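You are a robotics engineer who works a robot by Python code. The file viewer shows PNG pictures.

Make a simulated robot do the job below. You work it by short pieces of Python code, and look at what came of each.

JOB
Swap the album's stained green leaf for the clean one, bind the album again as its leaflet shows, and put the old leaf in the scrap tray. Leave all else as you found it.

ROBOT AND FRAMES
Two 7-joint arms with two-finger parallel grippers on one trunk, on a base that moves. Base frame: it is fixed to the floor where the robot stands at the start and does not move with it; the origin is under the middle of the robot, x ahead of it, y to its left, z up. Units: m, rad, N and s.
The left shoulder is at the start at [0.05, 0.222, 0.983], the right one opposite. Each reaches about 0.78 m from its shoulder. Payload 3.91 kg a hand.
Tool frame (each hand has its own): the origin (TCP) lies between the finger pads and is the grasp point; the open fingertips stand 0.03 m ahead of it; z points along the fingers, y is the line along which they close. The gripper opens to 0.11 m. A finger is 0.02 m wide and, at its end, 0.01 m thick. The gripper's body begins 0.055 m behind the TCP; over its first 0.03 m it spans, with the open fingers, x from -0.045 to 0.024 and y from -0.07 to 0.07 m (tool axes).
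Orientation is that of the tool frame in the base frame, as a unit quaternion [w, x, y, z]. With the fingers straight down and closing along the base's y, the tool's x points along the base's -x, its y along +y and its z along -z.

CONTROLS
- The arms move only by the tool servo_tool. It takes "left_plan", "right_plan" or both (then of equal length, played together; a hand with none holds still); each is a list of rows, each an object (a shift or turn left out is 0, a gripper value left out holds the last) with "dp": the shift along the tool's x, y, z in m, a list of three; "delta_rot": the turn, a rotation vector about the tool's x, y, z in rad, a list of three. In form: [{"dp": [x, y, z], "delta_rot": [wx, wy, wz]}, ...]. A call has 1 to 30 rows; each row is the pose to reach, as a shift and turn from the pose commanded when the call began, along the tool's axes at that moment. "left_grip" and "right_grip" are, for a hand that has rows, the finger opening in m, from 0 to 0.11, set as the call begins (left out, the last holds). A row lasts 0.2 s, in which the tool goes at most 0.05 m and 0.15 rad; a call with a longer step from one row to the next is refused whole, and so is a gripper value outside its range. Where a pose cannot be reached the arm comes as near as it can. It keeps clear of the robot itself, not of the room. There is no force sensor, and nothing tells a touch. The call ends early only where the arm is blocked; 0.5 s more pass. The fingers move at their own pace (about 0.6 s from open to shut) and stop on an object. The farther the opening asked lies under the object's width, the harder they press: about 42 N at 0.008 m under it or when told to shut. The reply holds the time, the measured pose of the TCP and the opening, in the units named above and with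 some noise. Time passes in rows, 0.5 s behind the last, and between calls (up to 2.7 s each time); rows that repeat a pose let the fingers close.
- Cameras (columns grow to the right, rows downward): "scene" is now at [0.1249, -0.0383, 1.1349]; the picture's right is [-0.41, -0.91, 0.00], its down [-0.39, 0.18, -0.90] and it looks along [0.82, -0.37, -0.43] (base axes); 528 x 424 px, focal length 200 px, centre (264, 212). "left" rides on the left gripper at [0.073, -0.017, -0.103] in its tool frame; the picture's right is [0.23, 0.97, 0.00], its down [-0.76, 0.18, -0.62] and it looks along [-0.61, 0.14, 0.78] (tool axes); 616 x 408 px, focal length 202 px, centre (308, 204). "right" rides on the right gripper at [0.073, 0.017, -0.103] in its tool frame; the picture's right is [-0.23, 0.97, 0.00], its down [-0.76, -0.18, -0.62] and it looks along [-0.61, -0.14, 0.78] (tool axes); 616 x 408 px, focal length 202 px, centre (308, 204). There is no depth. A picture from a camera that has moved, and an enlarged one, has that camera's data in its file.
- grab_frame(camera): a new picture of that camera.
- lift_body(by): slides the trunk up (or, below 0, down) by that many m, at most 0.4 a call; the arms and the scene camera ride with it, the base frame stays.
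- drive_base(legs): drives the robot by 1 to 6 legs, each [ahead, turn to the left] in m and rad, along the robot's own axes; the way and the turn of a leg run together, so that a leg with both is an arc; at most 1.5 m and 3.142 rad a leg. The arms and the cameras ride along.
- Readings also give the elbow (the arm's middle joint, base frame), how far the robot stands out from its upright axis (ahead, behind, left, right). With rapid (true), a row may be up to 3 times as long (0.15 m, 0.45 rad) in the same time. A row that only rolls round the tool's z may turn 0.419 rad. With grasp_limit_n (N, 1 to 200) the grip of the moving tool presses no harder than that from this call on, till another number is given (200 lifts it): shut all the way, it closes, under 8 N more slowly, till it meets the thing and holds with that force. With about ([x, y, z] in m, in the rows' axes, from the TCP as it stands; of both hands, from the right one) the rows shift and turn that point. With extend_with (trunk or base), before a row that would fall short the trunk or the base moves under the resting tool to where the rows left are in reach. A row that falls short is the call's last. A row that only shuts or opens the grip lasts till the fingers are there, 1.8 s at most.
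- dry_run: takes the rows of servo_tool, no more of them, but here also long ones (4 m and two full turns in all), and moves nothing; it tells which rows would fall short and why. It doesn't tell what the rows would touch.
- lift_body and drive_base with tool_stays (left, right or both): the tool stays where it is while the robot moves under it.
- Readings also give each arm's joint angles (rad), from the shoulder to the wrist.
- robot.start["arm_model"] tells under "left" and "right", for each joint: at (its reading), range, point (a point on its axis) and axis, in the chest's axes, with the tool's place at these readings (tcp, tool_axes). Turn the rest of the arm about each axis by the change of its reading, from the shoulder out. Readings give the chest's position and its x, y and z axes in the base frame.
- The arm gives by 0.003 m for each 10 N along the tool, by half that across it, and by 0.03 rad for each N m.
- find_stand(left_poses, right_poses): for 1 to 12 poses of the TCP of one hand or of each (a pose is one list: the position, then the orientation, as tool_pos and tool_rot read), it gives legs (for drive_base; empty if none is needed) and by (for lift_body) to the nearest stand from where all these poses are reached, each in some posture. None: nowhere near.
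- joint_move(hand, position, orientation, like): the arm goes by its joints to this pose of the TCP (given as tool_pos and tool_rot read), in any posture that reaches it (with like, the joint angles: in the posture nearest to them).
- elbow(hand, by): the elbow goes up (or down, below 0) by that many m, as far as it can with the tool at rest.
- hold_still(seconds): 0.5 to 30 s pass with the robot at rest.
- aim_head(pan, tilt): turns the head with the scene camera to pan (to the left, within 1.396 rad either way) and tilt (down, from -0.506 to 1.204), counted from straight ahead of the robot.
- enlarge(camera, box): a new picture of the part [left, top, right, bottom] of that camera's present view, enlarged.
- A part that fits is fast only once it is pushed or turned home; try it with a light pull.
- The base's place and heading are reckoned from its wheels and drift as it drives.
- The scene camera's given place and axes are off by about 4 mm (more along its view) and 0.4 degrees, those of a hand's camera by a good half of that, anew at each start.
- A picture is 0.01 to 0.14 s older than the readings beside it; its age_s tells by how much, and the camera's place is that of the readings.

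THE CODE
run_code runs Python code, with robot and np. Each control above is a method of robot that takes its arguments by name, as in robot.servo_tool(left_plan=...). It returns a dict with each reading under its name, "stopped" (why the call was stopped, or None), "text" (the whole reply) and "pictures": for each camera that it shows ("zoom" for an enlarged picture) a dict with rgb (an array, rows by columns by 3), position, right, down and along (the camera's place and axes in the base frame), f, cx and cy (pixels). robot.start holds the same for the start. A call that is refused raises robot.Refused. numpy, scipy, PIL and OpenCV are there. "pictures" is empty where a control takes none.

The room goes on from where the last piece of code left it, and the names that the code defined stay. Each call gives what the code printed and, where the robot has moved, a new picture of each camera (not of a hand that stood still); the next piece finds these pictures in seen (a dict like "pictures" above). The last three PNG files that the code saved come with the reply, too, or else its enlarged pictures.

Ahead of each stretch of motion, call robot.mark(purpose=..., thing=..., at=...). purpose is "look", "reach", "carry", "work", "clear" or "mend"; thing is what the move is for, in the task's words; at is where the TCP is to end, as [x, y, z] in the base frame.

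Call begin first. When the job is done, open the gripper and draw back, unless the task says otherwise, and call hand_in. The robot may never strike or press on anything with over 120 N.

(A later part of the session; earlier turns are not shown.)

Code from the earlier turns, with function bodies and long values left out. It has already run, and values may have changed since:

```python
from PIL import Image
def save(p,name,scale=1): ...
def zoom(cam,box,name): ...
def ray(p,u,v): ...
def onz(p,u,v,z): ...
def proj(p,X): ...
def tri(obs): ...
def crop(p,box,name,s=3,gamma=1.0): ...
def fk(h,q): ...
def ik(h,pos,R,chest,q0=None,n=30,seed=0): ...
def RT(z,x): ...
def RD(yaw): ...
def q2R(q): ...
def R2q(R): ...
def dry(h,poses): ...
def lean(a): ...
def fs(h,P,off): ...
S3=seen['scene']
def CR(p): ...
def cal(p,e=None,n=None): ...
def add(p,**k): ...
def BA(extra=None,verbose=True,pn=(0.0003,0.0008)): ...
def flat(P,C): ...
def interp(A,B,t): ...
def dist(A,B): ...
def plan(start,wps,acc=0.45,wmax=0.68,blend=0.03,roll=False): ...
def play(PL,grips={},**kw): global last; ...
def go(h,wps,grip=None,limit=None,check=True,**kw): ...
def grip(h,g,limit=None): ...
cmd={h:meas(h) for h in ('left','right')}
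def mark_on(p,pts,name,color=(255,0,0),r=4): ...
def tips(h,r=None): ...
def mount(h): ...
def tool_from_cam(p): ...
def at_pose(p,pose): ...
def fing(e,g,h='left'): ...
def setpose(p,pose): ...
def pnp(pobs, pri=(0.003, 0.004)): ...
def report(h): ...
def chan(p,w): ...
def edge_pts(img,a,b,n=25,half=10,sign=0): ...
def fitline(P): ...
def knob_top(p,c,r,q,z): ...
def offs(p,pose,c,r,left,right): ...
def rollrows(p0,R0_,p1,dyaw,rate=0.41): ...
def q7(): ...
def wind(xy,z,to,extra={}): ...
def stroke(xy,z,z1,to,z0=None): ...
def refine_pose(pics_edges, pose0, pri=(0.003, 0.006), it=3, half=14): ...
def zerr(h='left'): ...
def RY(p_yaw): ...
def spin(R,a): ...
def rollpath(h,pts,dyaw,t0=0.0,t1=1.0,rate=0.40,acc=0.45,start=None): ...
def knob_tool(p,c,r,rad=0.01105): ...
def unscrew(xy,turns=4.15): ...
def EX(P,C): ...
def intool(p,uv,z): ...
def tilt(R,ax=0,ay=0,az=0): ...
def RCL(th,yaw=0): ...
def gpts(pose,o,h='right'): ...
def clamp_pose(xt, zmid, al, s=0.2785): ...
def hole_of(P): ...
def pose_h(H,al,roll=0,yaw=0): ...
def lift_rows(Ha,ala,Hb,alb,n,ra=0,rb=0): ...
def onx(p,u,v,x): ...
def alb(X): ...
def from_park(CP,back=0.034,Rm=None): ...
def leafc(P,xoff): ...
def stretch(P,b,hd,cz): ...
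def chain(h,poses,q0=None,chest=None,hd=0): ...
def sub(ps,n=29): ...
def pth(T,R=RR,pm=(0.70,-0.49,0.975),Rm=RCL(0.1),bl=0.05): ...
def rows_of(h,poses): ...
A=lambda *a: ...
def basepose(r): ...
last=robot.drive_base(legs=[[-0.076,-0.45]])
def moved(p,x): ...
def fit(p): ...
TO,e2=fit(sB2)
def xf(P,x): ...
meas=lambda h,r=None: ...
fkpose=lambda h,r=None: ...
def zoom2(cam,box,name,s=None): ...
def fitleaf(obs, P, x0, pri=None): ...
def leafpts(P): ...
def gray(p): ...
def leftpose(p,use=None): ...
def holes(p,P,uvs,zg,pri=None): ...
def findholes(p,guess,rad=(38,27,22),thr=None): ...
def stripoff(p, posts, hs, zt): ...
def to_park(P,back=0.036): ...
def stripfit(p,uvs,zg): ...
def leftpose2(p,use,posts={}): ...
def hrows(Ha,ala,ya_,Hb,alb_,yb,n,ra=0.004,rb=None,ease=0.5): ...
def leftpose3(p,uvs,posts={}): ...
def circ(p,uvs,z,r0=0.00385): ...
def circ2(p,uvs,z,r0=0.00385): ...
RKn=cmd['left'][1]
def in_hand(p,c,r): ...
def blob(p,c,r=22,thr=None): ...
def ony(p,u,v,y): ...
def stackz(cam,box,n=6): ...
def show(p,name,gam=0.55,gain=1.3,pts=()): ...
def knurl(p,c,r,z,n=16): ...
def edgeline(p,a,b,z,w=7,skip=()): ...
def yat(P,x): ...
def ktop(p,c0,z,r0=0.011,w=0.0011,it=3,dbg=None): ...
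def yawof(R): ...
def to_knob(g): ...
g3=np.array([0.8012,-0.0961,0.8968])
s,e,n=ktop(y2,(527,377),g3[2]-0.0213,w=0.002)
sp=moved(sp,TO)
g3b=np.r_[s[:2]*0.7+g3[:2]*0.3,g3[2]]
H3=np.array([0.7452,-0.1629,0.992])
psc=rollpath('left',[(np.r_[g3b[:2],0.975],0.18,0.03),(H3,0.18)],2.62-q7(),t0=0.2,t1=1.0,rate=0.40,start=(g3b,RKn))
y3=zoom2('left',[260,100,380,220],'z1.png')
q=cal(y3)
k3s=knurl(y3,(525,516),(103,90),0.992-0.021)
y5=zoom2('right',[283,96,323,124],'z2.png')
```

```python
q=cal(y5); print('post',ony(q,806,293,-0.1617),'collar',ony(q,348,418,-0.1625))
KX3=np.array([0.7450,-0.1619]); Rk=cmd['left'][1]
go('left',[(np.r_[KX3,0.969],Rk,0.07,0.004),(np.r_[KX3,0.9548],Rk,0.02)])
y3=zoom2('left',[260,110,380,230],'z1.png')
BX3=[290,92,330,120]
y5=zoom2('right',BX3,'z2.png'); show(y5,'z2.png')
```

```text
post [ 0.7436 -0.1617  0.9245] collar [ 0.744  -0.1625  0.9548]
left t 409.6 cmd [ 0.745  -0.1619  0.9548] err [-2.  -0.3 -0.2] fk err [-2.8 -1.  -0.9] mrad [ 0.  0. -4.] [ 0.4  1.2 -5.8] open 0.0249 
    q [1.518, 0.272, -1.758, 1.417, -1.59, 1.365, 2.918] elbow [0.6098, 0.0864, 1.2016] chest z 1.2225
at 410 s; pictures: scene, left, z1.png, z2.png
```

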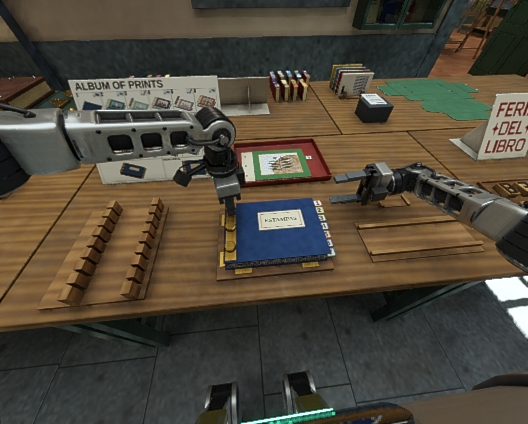

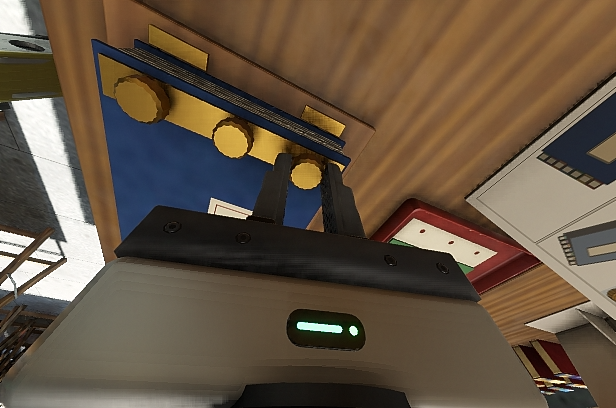

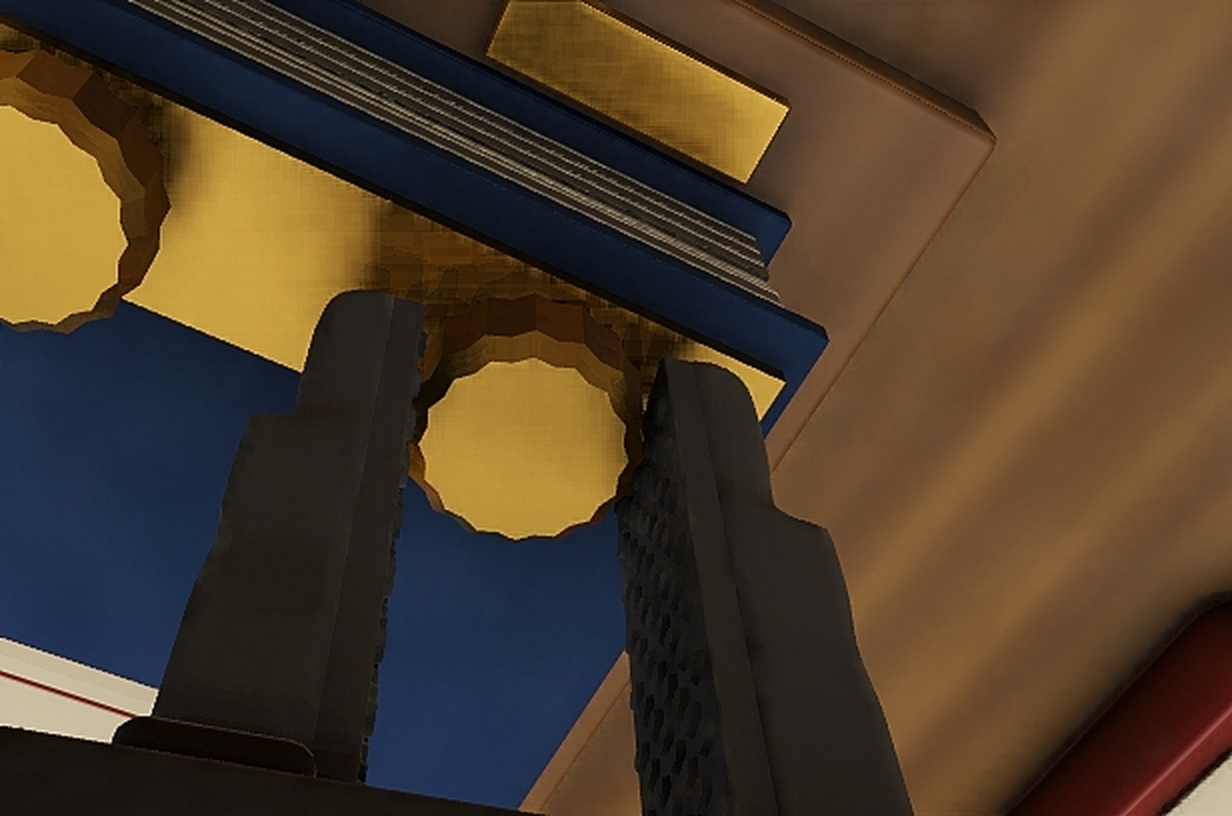

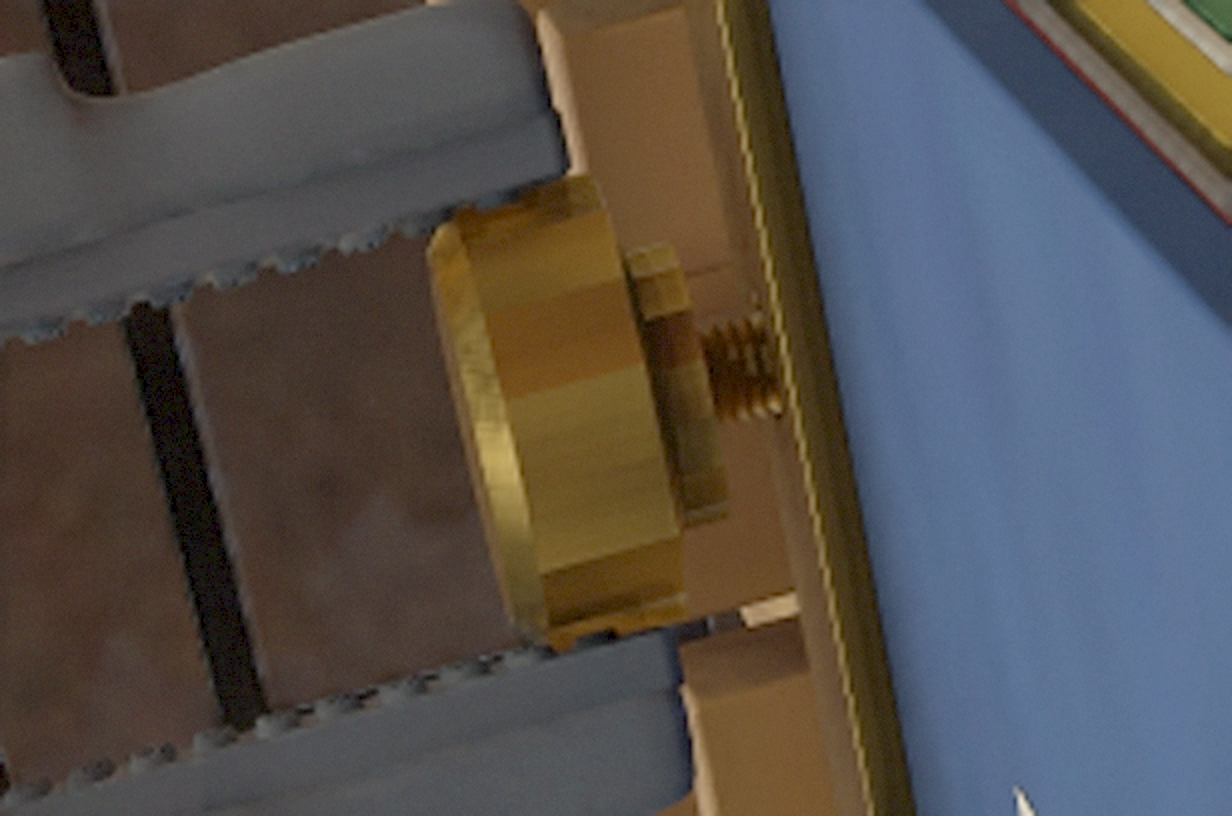

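```python
print('collar',ony(cal(y5),700,378,-0.1617)); k3s=knurl(y3,(525,448),(103,90),0.9335); print(k3s)
KX3=np.array([0.7451,-0.1623])
robot.mark(purpose='work',thing='third knob',at=[float(KX3[0]),float(KX3[1]),0.949])
turn=0
p=np.r_[KX3,0.9536]; R=cmd['left'][1]; d=-2.92-q7()
play({'left':[(p,R)]+rollrows(p,R,np.r_[KX3,0.9523],d)},{}); turn+=d
ya_=zoom2('right',BX3,'z1.png'); show(ya_,'z1.png')
z=0.9527
wind(KX3,z,2.92)
turn+=stroke(KX3,z,z-0.0014,-2.90,z0=z-0.0004)
print(turn/2/np.pi,zerr())
y5=zoom2('right',BX3,'z2.png'); show(y5,'z2.png')
```

```text
collar [ 0.7438 -0.1617  0.918 ]
{'best_n': 16, 'amp': np.float64(0.129), 'world': np.float64(19.1), 'hand': np.float64(7.6), 'c': array([ 0.7451, -0.1625,  0.011 ])}
left t 413.4 cmd [ 0.7451 -0.1623  0.9523] err [-3.3 -0.2  1.4] fk err [-2.1  0.5  0.9] mrad [2.7 0.9 3.5] [2.4 1.6 3.4] open 0.0248 
    q [1.525, 0.271, -1.761, 1.415, -1.583, 1.367, -2.913] elbow [0.612, 0.0873, 1.2018] chest z 1.2196 
left t 417.6 cmd [ 0.7451 -0.1623  0.9527] err [-2.8 -1.4 -1.6] fk err [-1.9 -0.9 -1.8] mrad [ 0.3 -2.8  3.8] [-1.  -3.8  4.1] open 0.0328 
    q [1.518, 0.269, -1.766, 1.417, -1.593, 1.354, 2.927] elbow [0.6124, 0.0848, 1.2042] chest z 1.2218 
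left t 421.8 cmd [ 0.7451 -0.1623  0.9513] err [-1.3 -0.7 -0.5] fk err [-2.7 -0.4 -0.7] mrad [-3.6 -2.7  0.2] [-3.2 -2.9  0.2] open 0.0251 
    q [1.527, 0.269, -1.775, 1.415, -1.581, 1.347, -2.908] elbow [0.6129, 0.09, 1.203] chest z 1.2203 
-1.856542411166959 -0.0006058042596453483
at 422 s; pictures: scene, left, z1.png, z2.png
```

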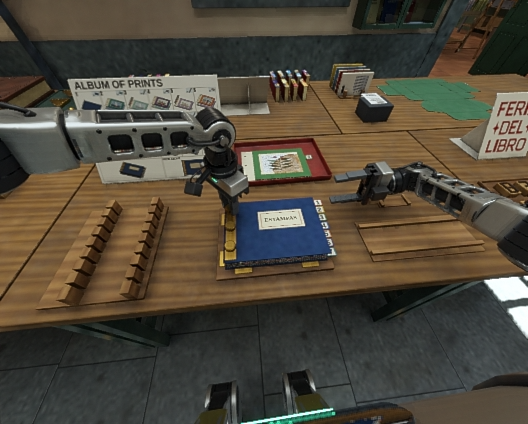

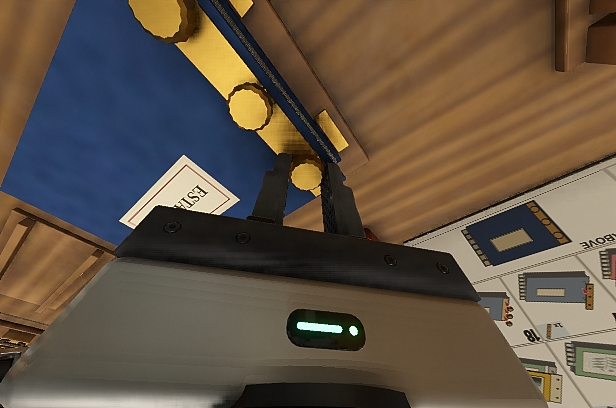

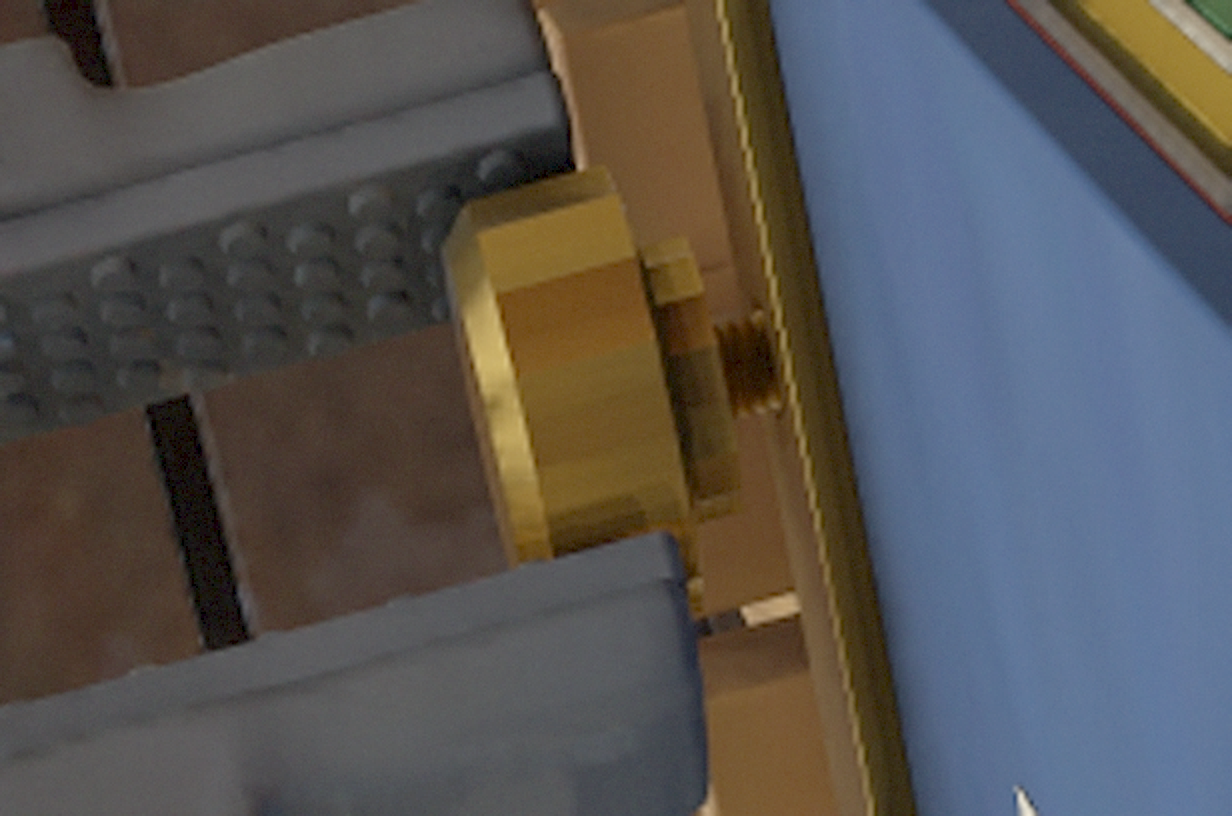

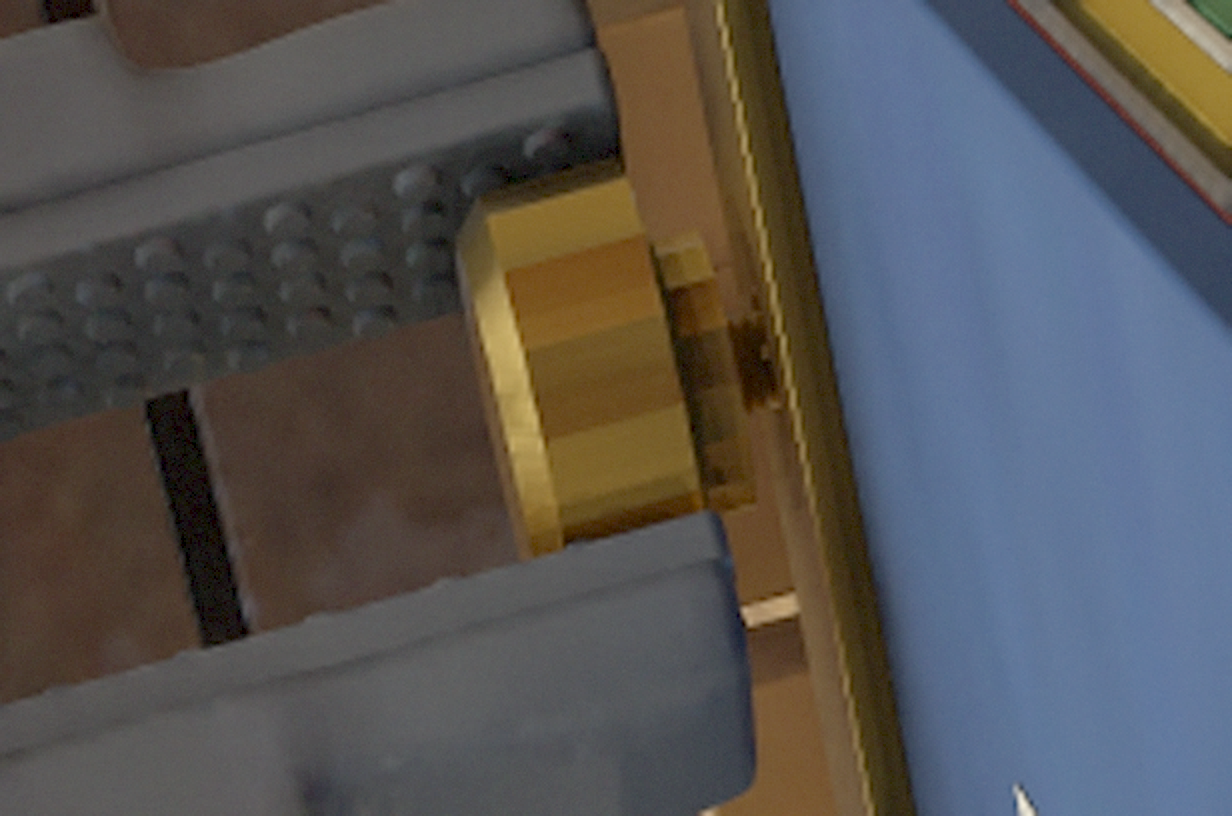

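```python
print('collar',ony(cal(y5),713,372,-0.1617),ony(cal(y5),727,365,-0.1617))
for z in (0.9518,0.9509):
    wind(KX3,z,2.92)
    turn+=stroke(KX3,z,z-0.0013,-2.90,z0=z-0.0003)
print(turn/2/np.pi)
rest=8*np.pi+turn+0.6; print('rest',rest)
z=0.9501
wind(KX3,z,q7()+rest+0.15)
turn+=stroke(KX3,z,z-0.0007,q7()-rest,z0=z-0.0003)
print(turn/2/np.pi,zerr())
y3=zoom2('left',[260,110,380,230],'z1.png'); print(knurl(y3,(525,452),(104,90),0.9298))
y5=zoom2('right',BX3,'z2.png'); show(y5,'z2.png')
```

```text
collar [ 0.744  -0.1617  0.9171] [ 0.7442 -0.1617  0.9161]
left t 426.5 cmd [ 0.7451 -0.1623  0.9518] err [-1.1 -1.5 -1.1] fk err [-2.4 -0.7  0. ] mrad [-1.5  1.3  2.8] [-3.1 -2.3  3.4] open 0.0329 
    q [1.515, 0.271, -1.752, 1.414, -1.595, 1.365, 2.922] elbow [0.6086, 0.0864, 1.1998] chest z 1.2199 
left t 430.8 cmd [ 0.7451 -0.1623  0.9505] err [-0.8 -0.5 -0.9] fk err [-2.5 -0.2 -0.3] mrad [-2.7 -0.9 -1.3] [-2.2 -0.8  0.7] open 0.0253 
    q [1.532, 0.267, -1.782, 1.412, -1.573, 1.344, -2.904] elbow [0.6076, 0.0864, 1.2044] chest z 1.2198 
left t 435.0 cmd [ 0.7451 -0.1623  0.9509] err [-1.3 -0.7 -1.3] fk err [-0.1 -1.5 -0.5] mrad [-2.5 -3.1  5.2] [-0.8 -5.2  3.3] open 0.0334 
    q [1.531, 0.267, -1.778, 1.415, -1.58, 1.347, 2.927] elbow [0.6112, 0.0861, 1.2043] chest z 1.2193 
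left t 439.4 cmd [ 0.7451 -0.1623  0.9496] err [-1.4  0.2 -0.3] fk err [ 0.2 -0.6 -0.4] mrad [-1.8 -3.6 -2.8] [-1.1 -2.2 -2.8] open 0.0248 
    q [1.527, 0.269, -1.778, 1.412, -1.58, 1.346, -2.911] elbow [0.6112, 0.0861, 1.2043] chest z 1.2198 
-3.710538343244448
rest 2.418741228718345
left t 442.0 cmd [ 0.7451 -0.1623  0.9501] err [-1.   0.4 -1. ] fk err [-1.1  1.2 -1.6] mrad [2.6 5.8 4. ] [5.2 5.2 4.6] open 0.0327 
    q [1.499, 0.264, -1.756, 1.396, -1.602, 1.365, -0.342] elbow [0.6116, 0.087, 1.2012] chest z 1.2245 
left t 444.4 cmd [ 0.7451 -0.1623  0.9494] err [-1.3  0.5 -0.5] fk err [-1.4  1.  -0.7] mrad [-4.5 -0.4 13.7] [-3.8 -1.  14. ] open 0.0256 
    q [1.501, 0.271, -1.758, 1.407, -1.604, 1.353, -2.747] elbow [0.6118, 0.0854, 1.1984] chest z 1.2245 
-4.095492965855137 -0.0005943917559011469
{'best_n': 16, 'amp': np.float64(0.128), 'world': np.float64(16.5), 'hand': np.float64(15.4), 'c': array([ 0.7452, -0.1625,  0.011 ])}
at 444 s; pictures: scene, left, z1.png, z2.png
```

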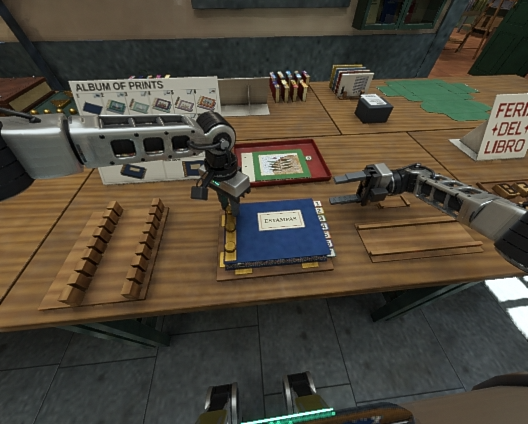

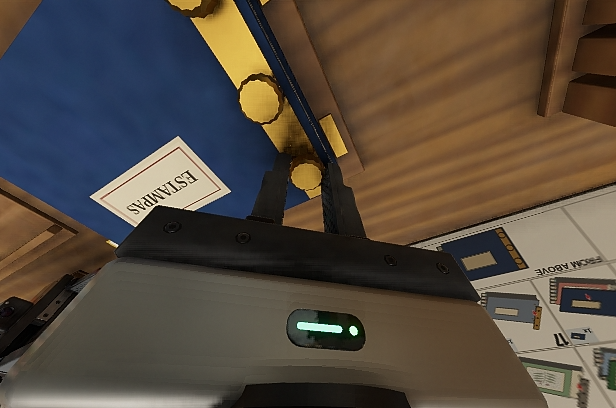

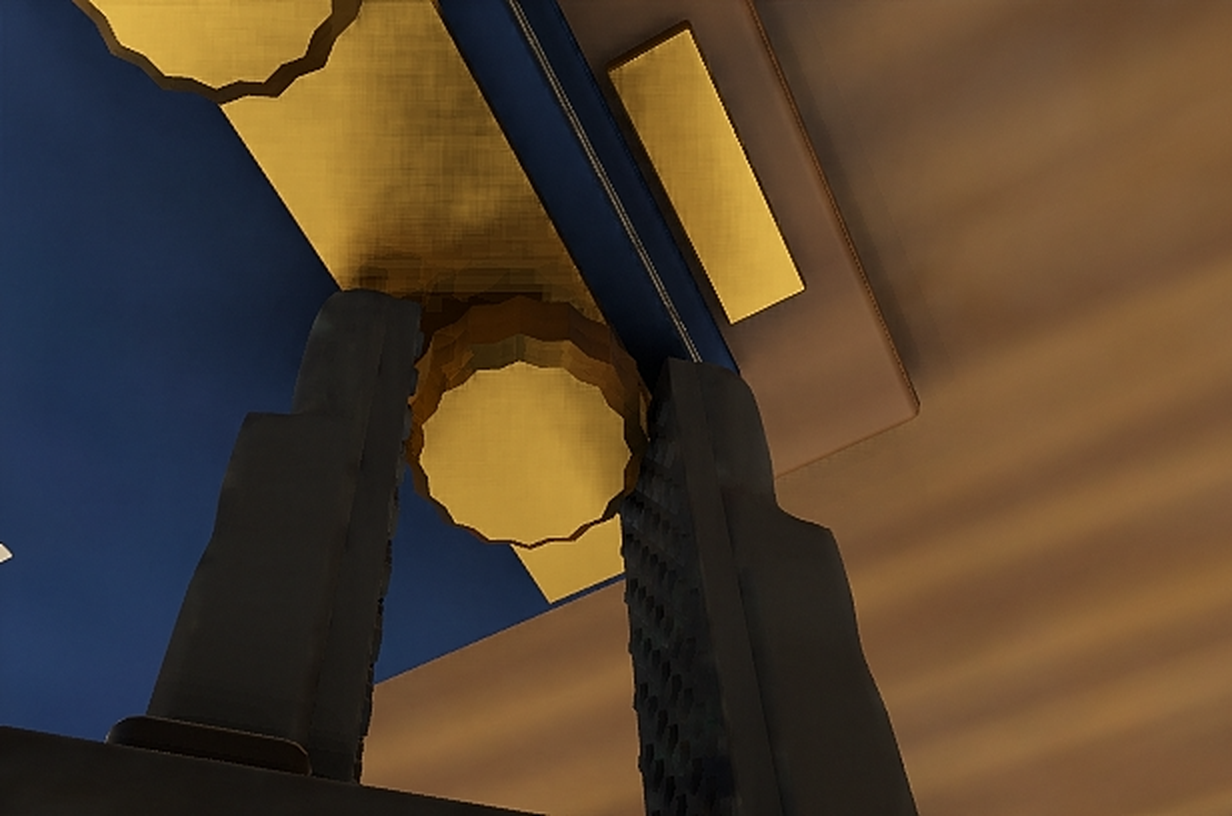

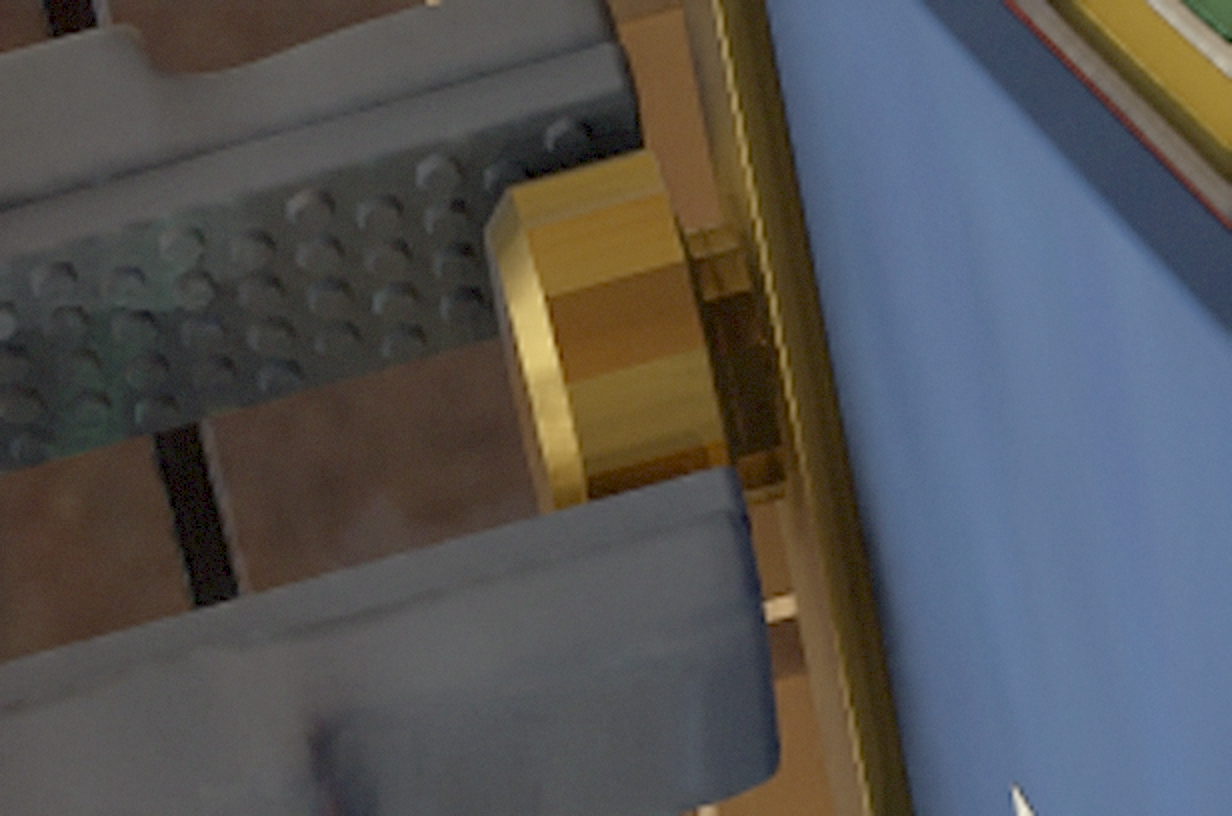

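```python
print('collar',ony(cal(y5),759,357,-0.1617))
y4=zoom2('right',[270,80,370,180],'z1.png'); show(y4,'z1.png',gam=0.7,gain=1.3)
p,R=cmd['left']; EL=np.array([0.60,0.06,1.06])
pl=[(p,R),(p,R)]+plan((p,R),[(np.r_[p[:2],1.005],R,0.15,0.02),(EL,spin(R,0.9),0.2)])
pr_,Rr=cmd['right']; ER=np.array([0.66,-0.51,1.05])
pr=[(pr_,Rr),(pr_,Rr)]+plan((pr_,Rr),[(ER,Rr,0.12)])
tl,tr=dry('left',pl),dry('right',pr); print(len(pl),len(pr),tl,'|',tr)
assert 'every row' in tl and 'every row' in tr
robot.mark(purpose='clear',thing='album',at=EL.tolist())
play({'left':pl,'right':pr},{'left':0.05})
sF=zoom2('scene',[200,125,350,290],'z2.png')
```

```text
collar [ 0.7441 -0.1617  0.914 ]
13 10 every row is in reach | every row is in reach
left t 447.9 cmd [0.6  0.06 1.06] err [-1.8 -2.9 -0.2] fk err [-2.  -1.8  0.3] mrad [-4.1  1.7 -1.1] [-4.8  2.1 -3. ] open 0.0505 
    q [1.836, 1.215, -1.735, 2.267, -1.442, 1.574, -1.965] elbow [0.4371, 0.2964, 1.2466] chest z 1.2171 
right t 447.9 cmd [ 0.66 -0.51  1.05] err [-1.   2.1  0.5] fk err [-1.3  3.  -0.3] mrad [-6.4 -4.   4. ] [-5.6 -4.4  2.7] open 0.0682 
    q [0.672, 1.332, -0.965, 1.47, -0.237, 1.428, -0.283] elbow [0.3821, -0.7028, 1.1576] chest z 1.2171
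at 448 s; pictures: scene, right, left, z1.png, z2.png
```

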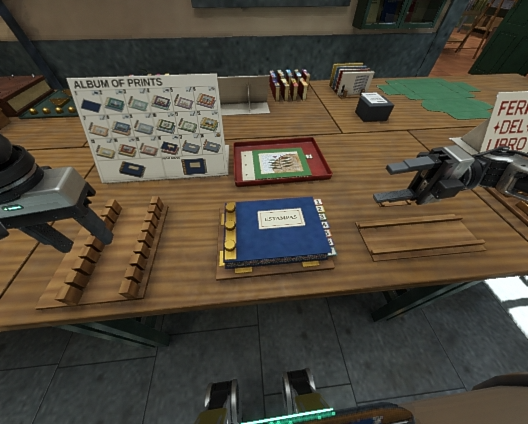

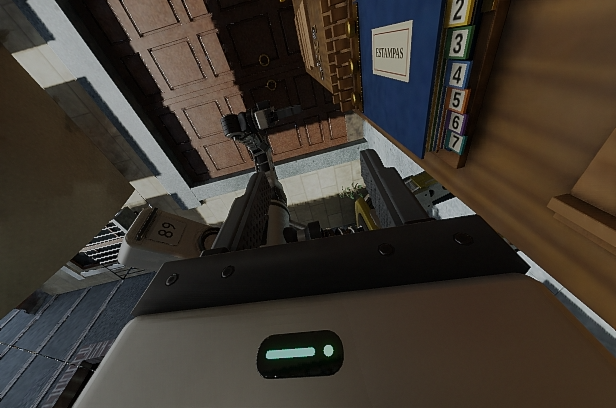

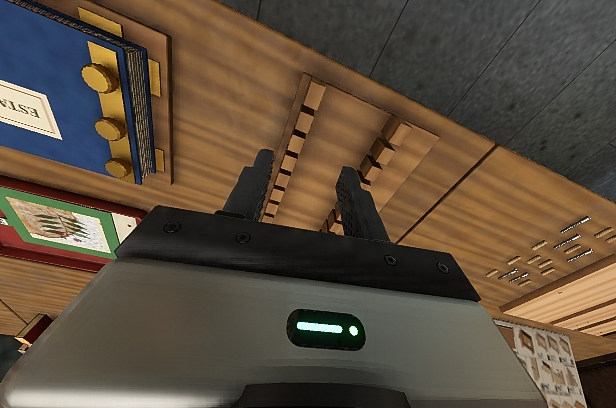

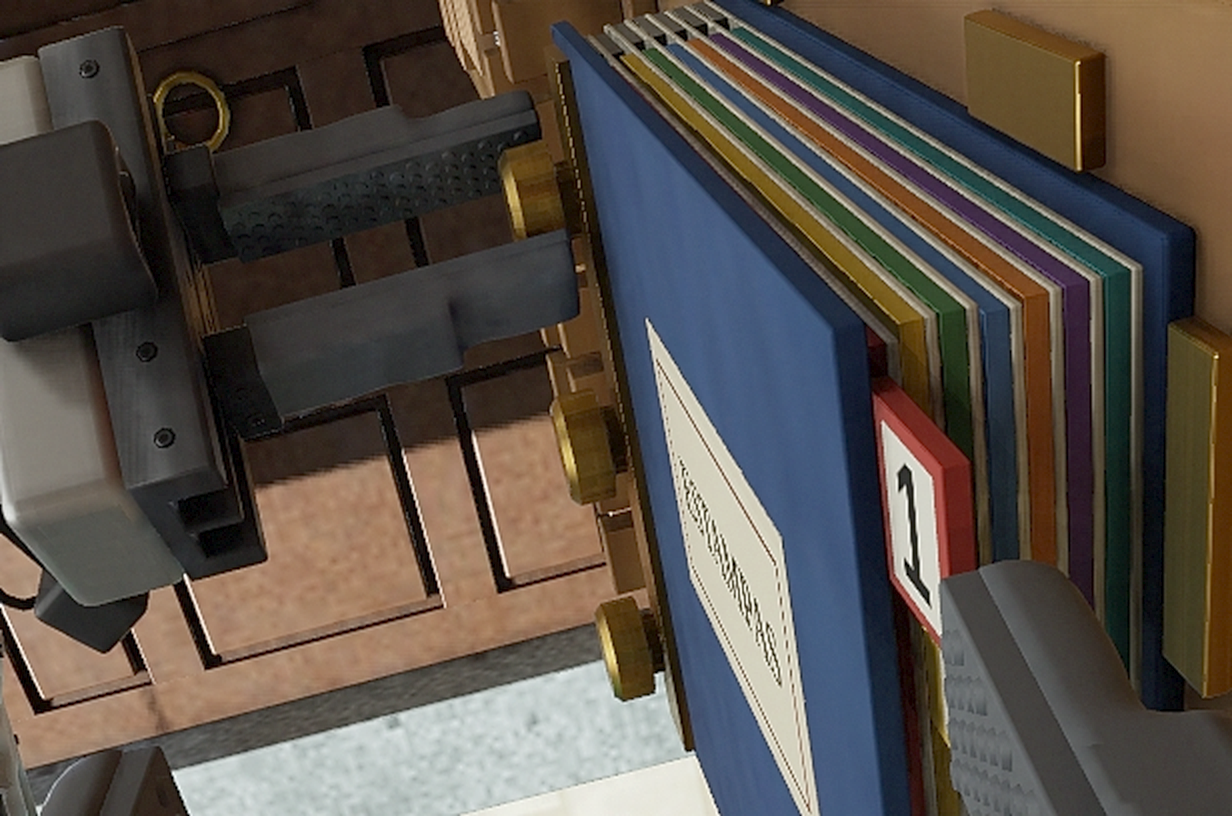

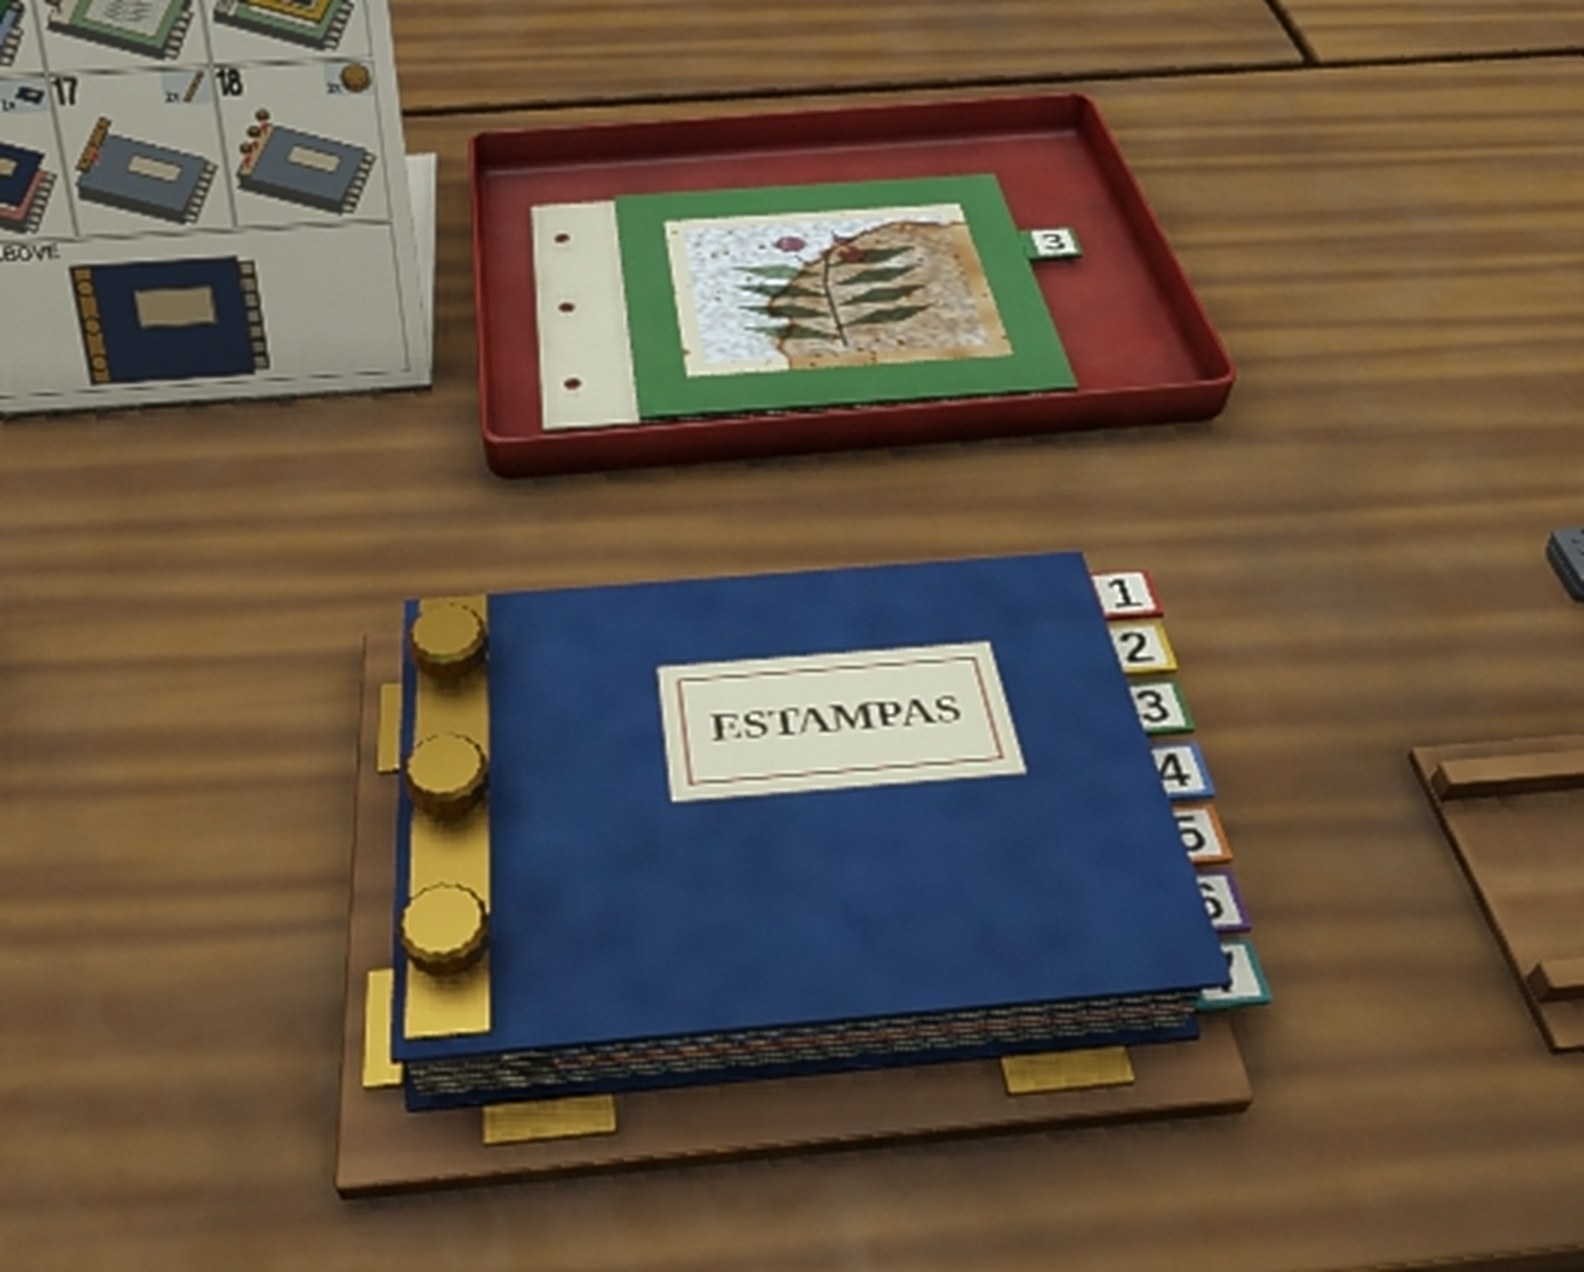

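```python
a=zoom2('scene',[62,68,236,188],'z1.png')
b=zoom2('left',[60,10,200,200],'z2.png')
now=robot.grab_frame(camera='scene')['pictures']['scene']['rgb']
im=np.vstack([S3['rgb'],now]); Image.fromarray(im).resize((im.shape[1]*2,im.shape[0]*2),Image.LANCZOS).save('z3.png')
```

```text
at 448 s; pictures: z1.png, z2.png, z3.png
```

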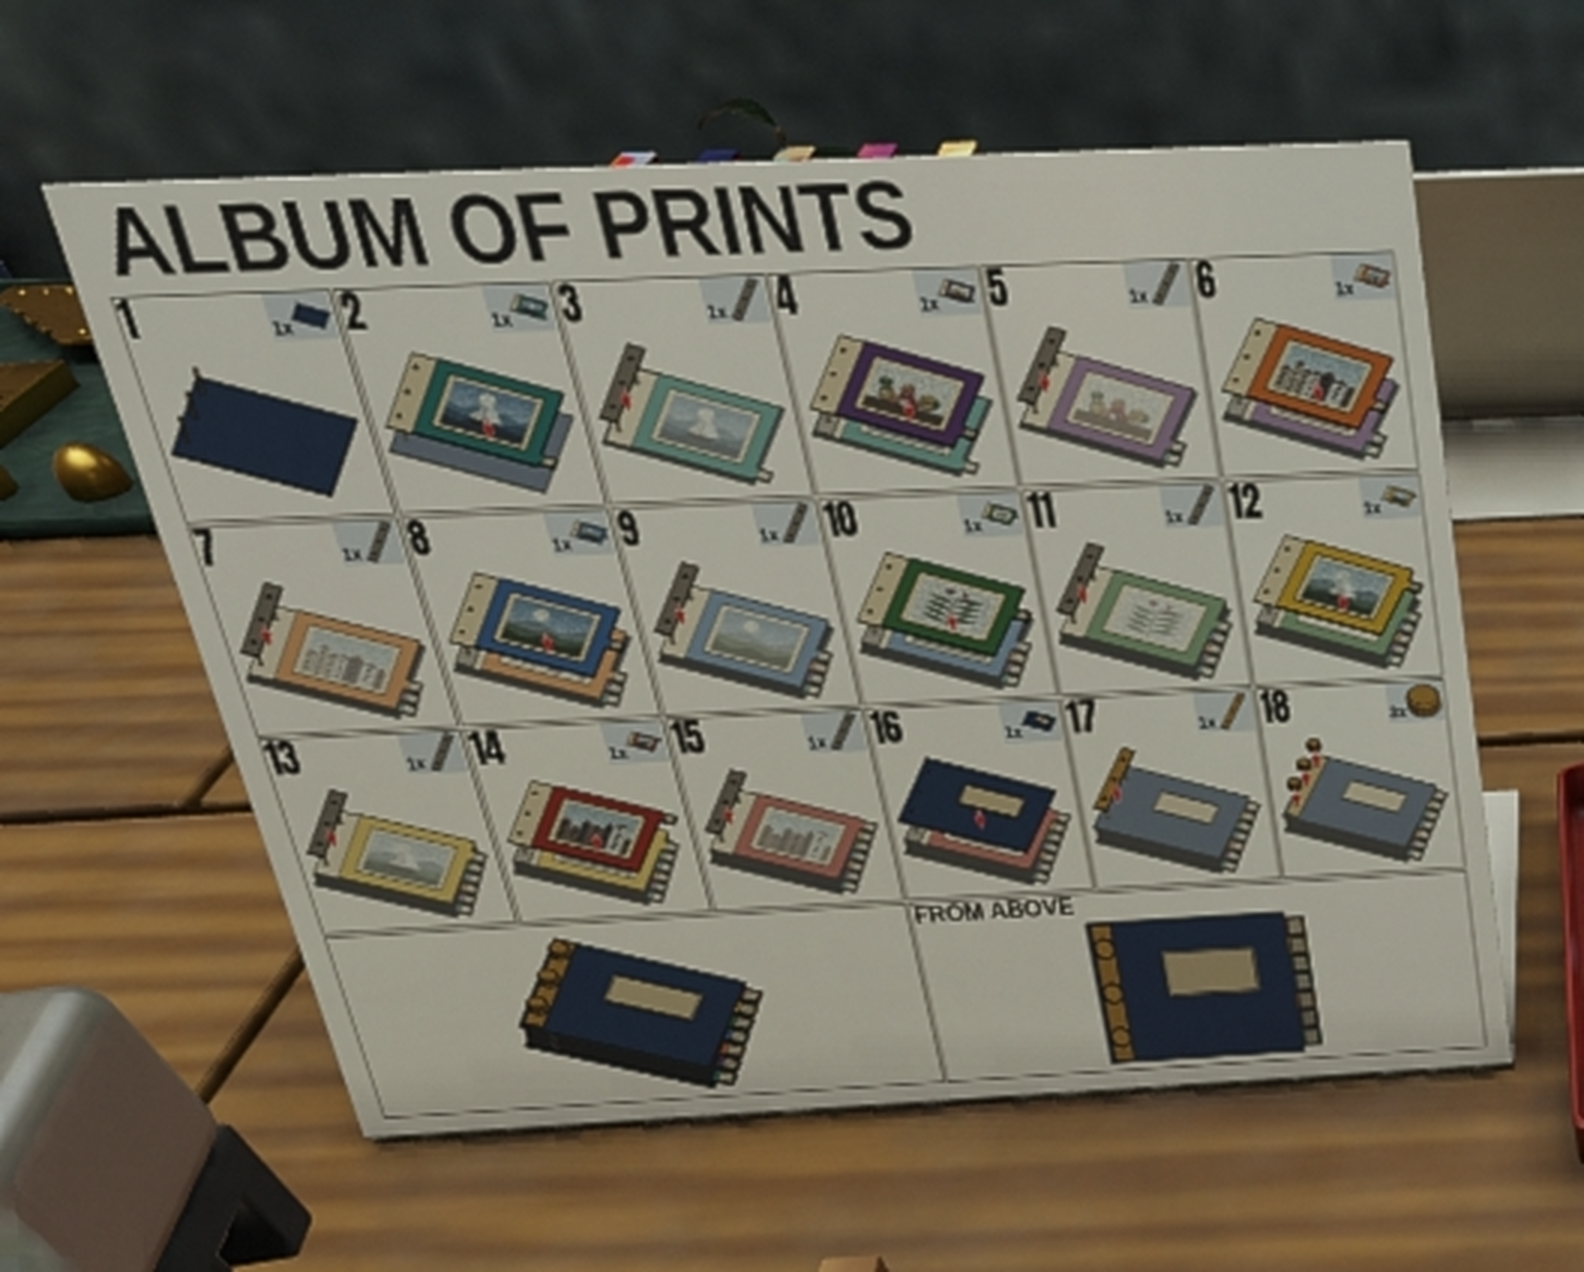

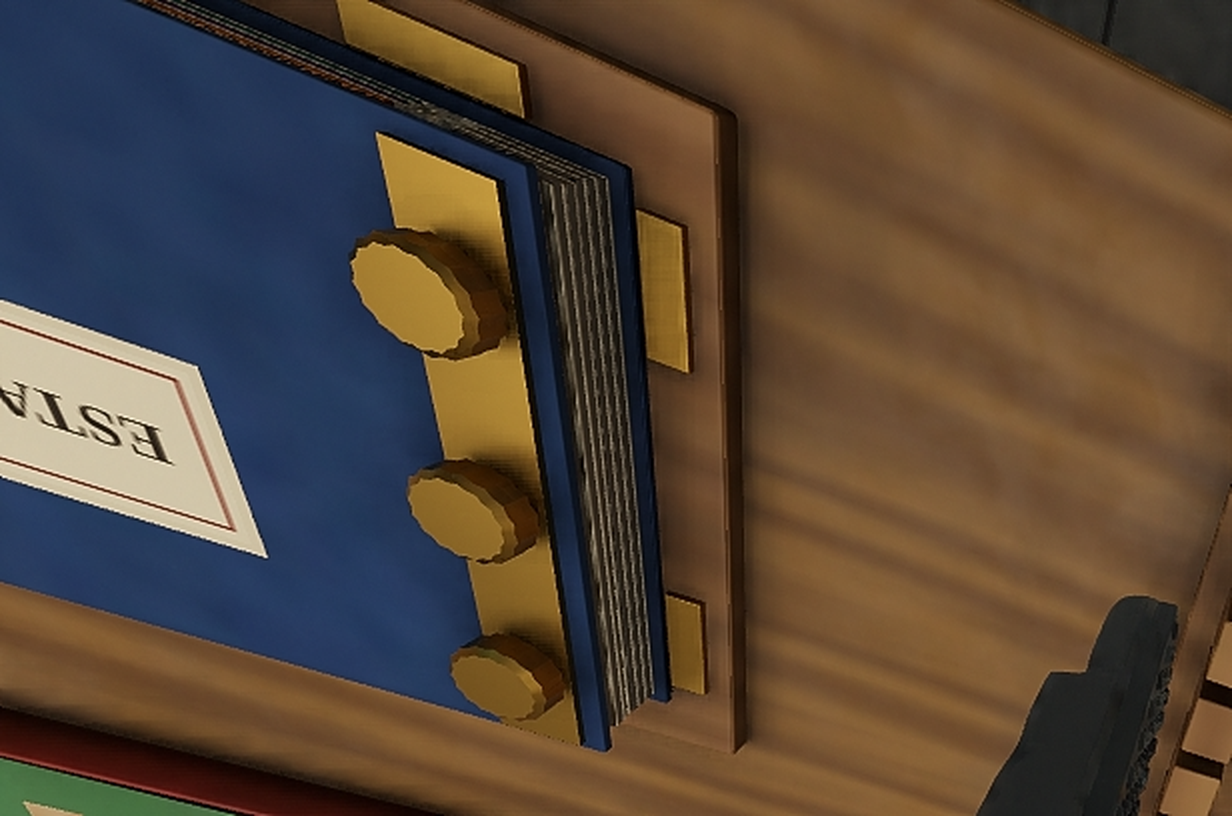

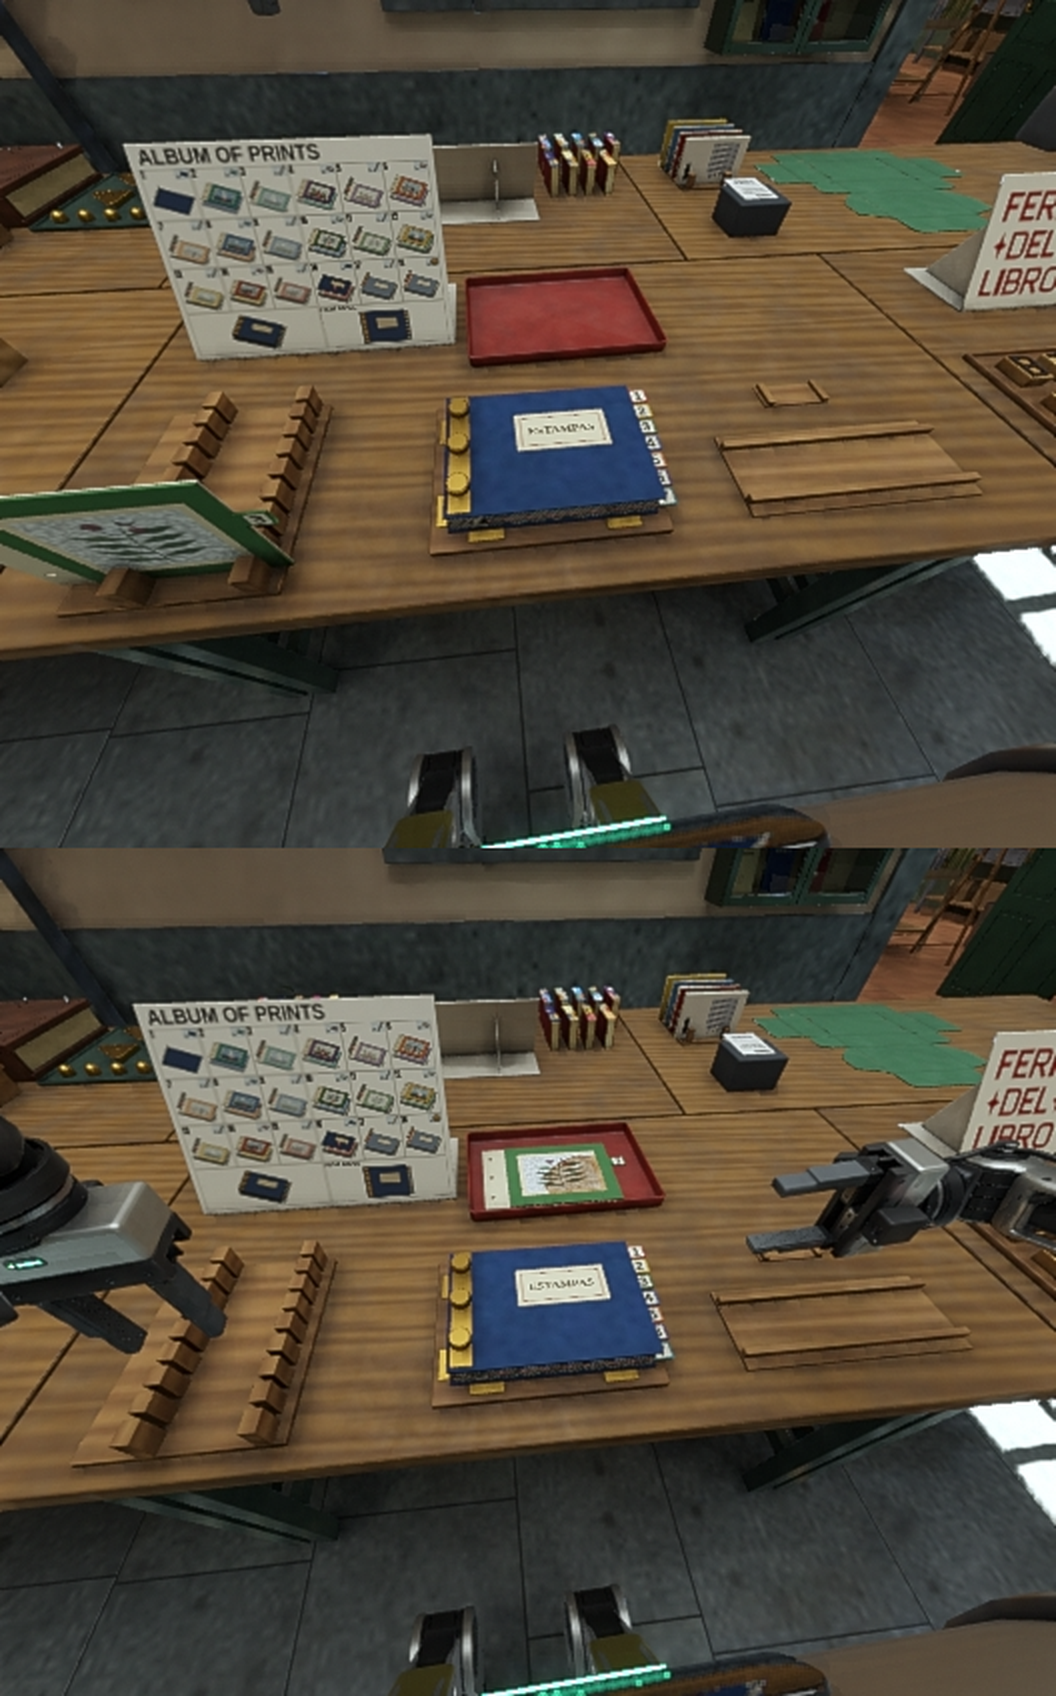

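Request:
hand_in()

```text
Handed in.
```

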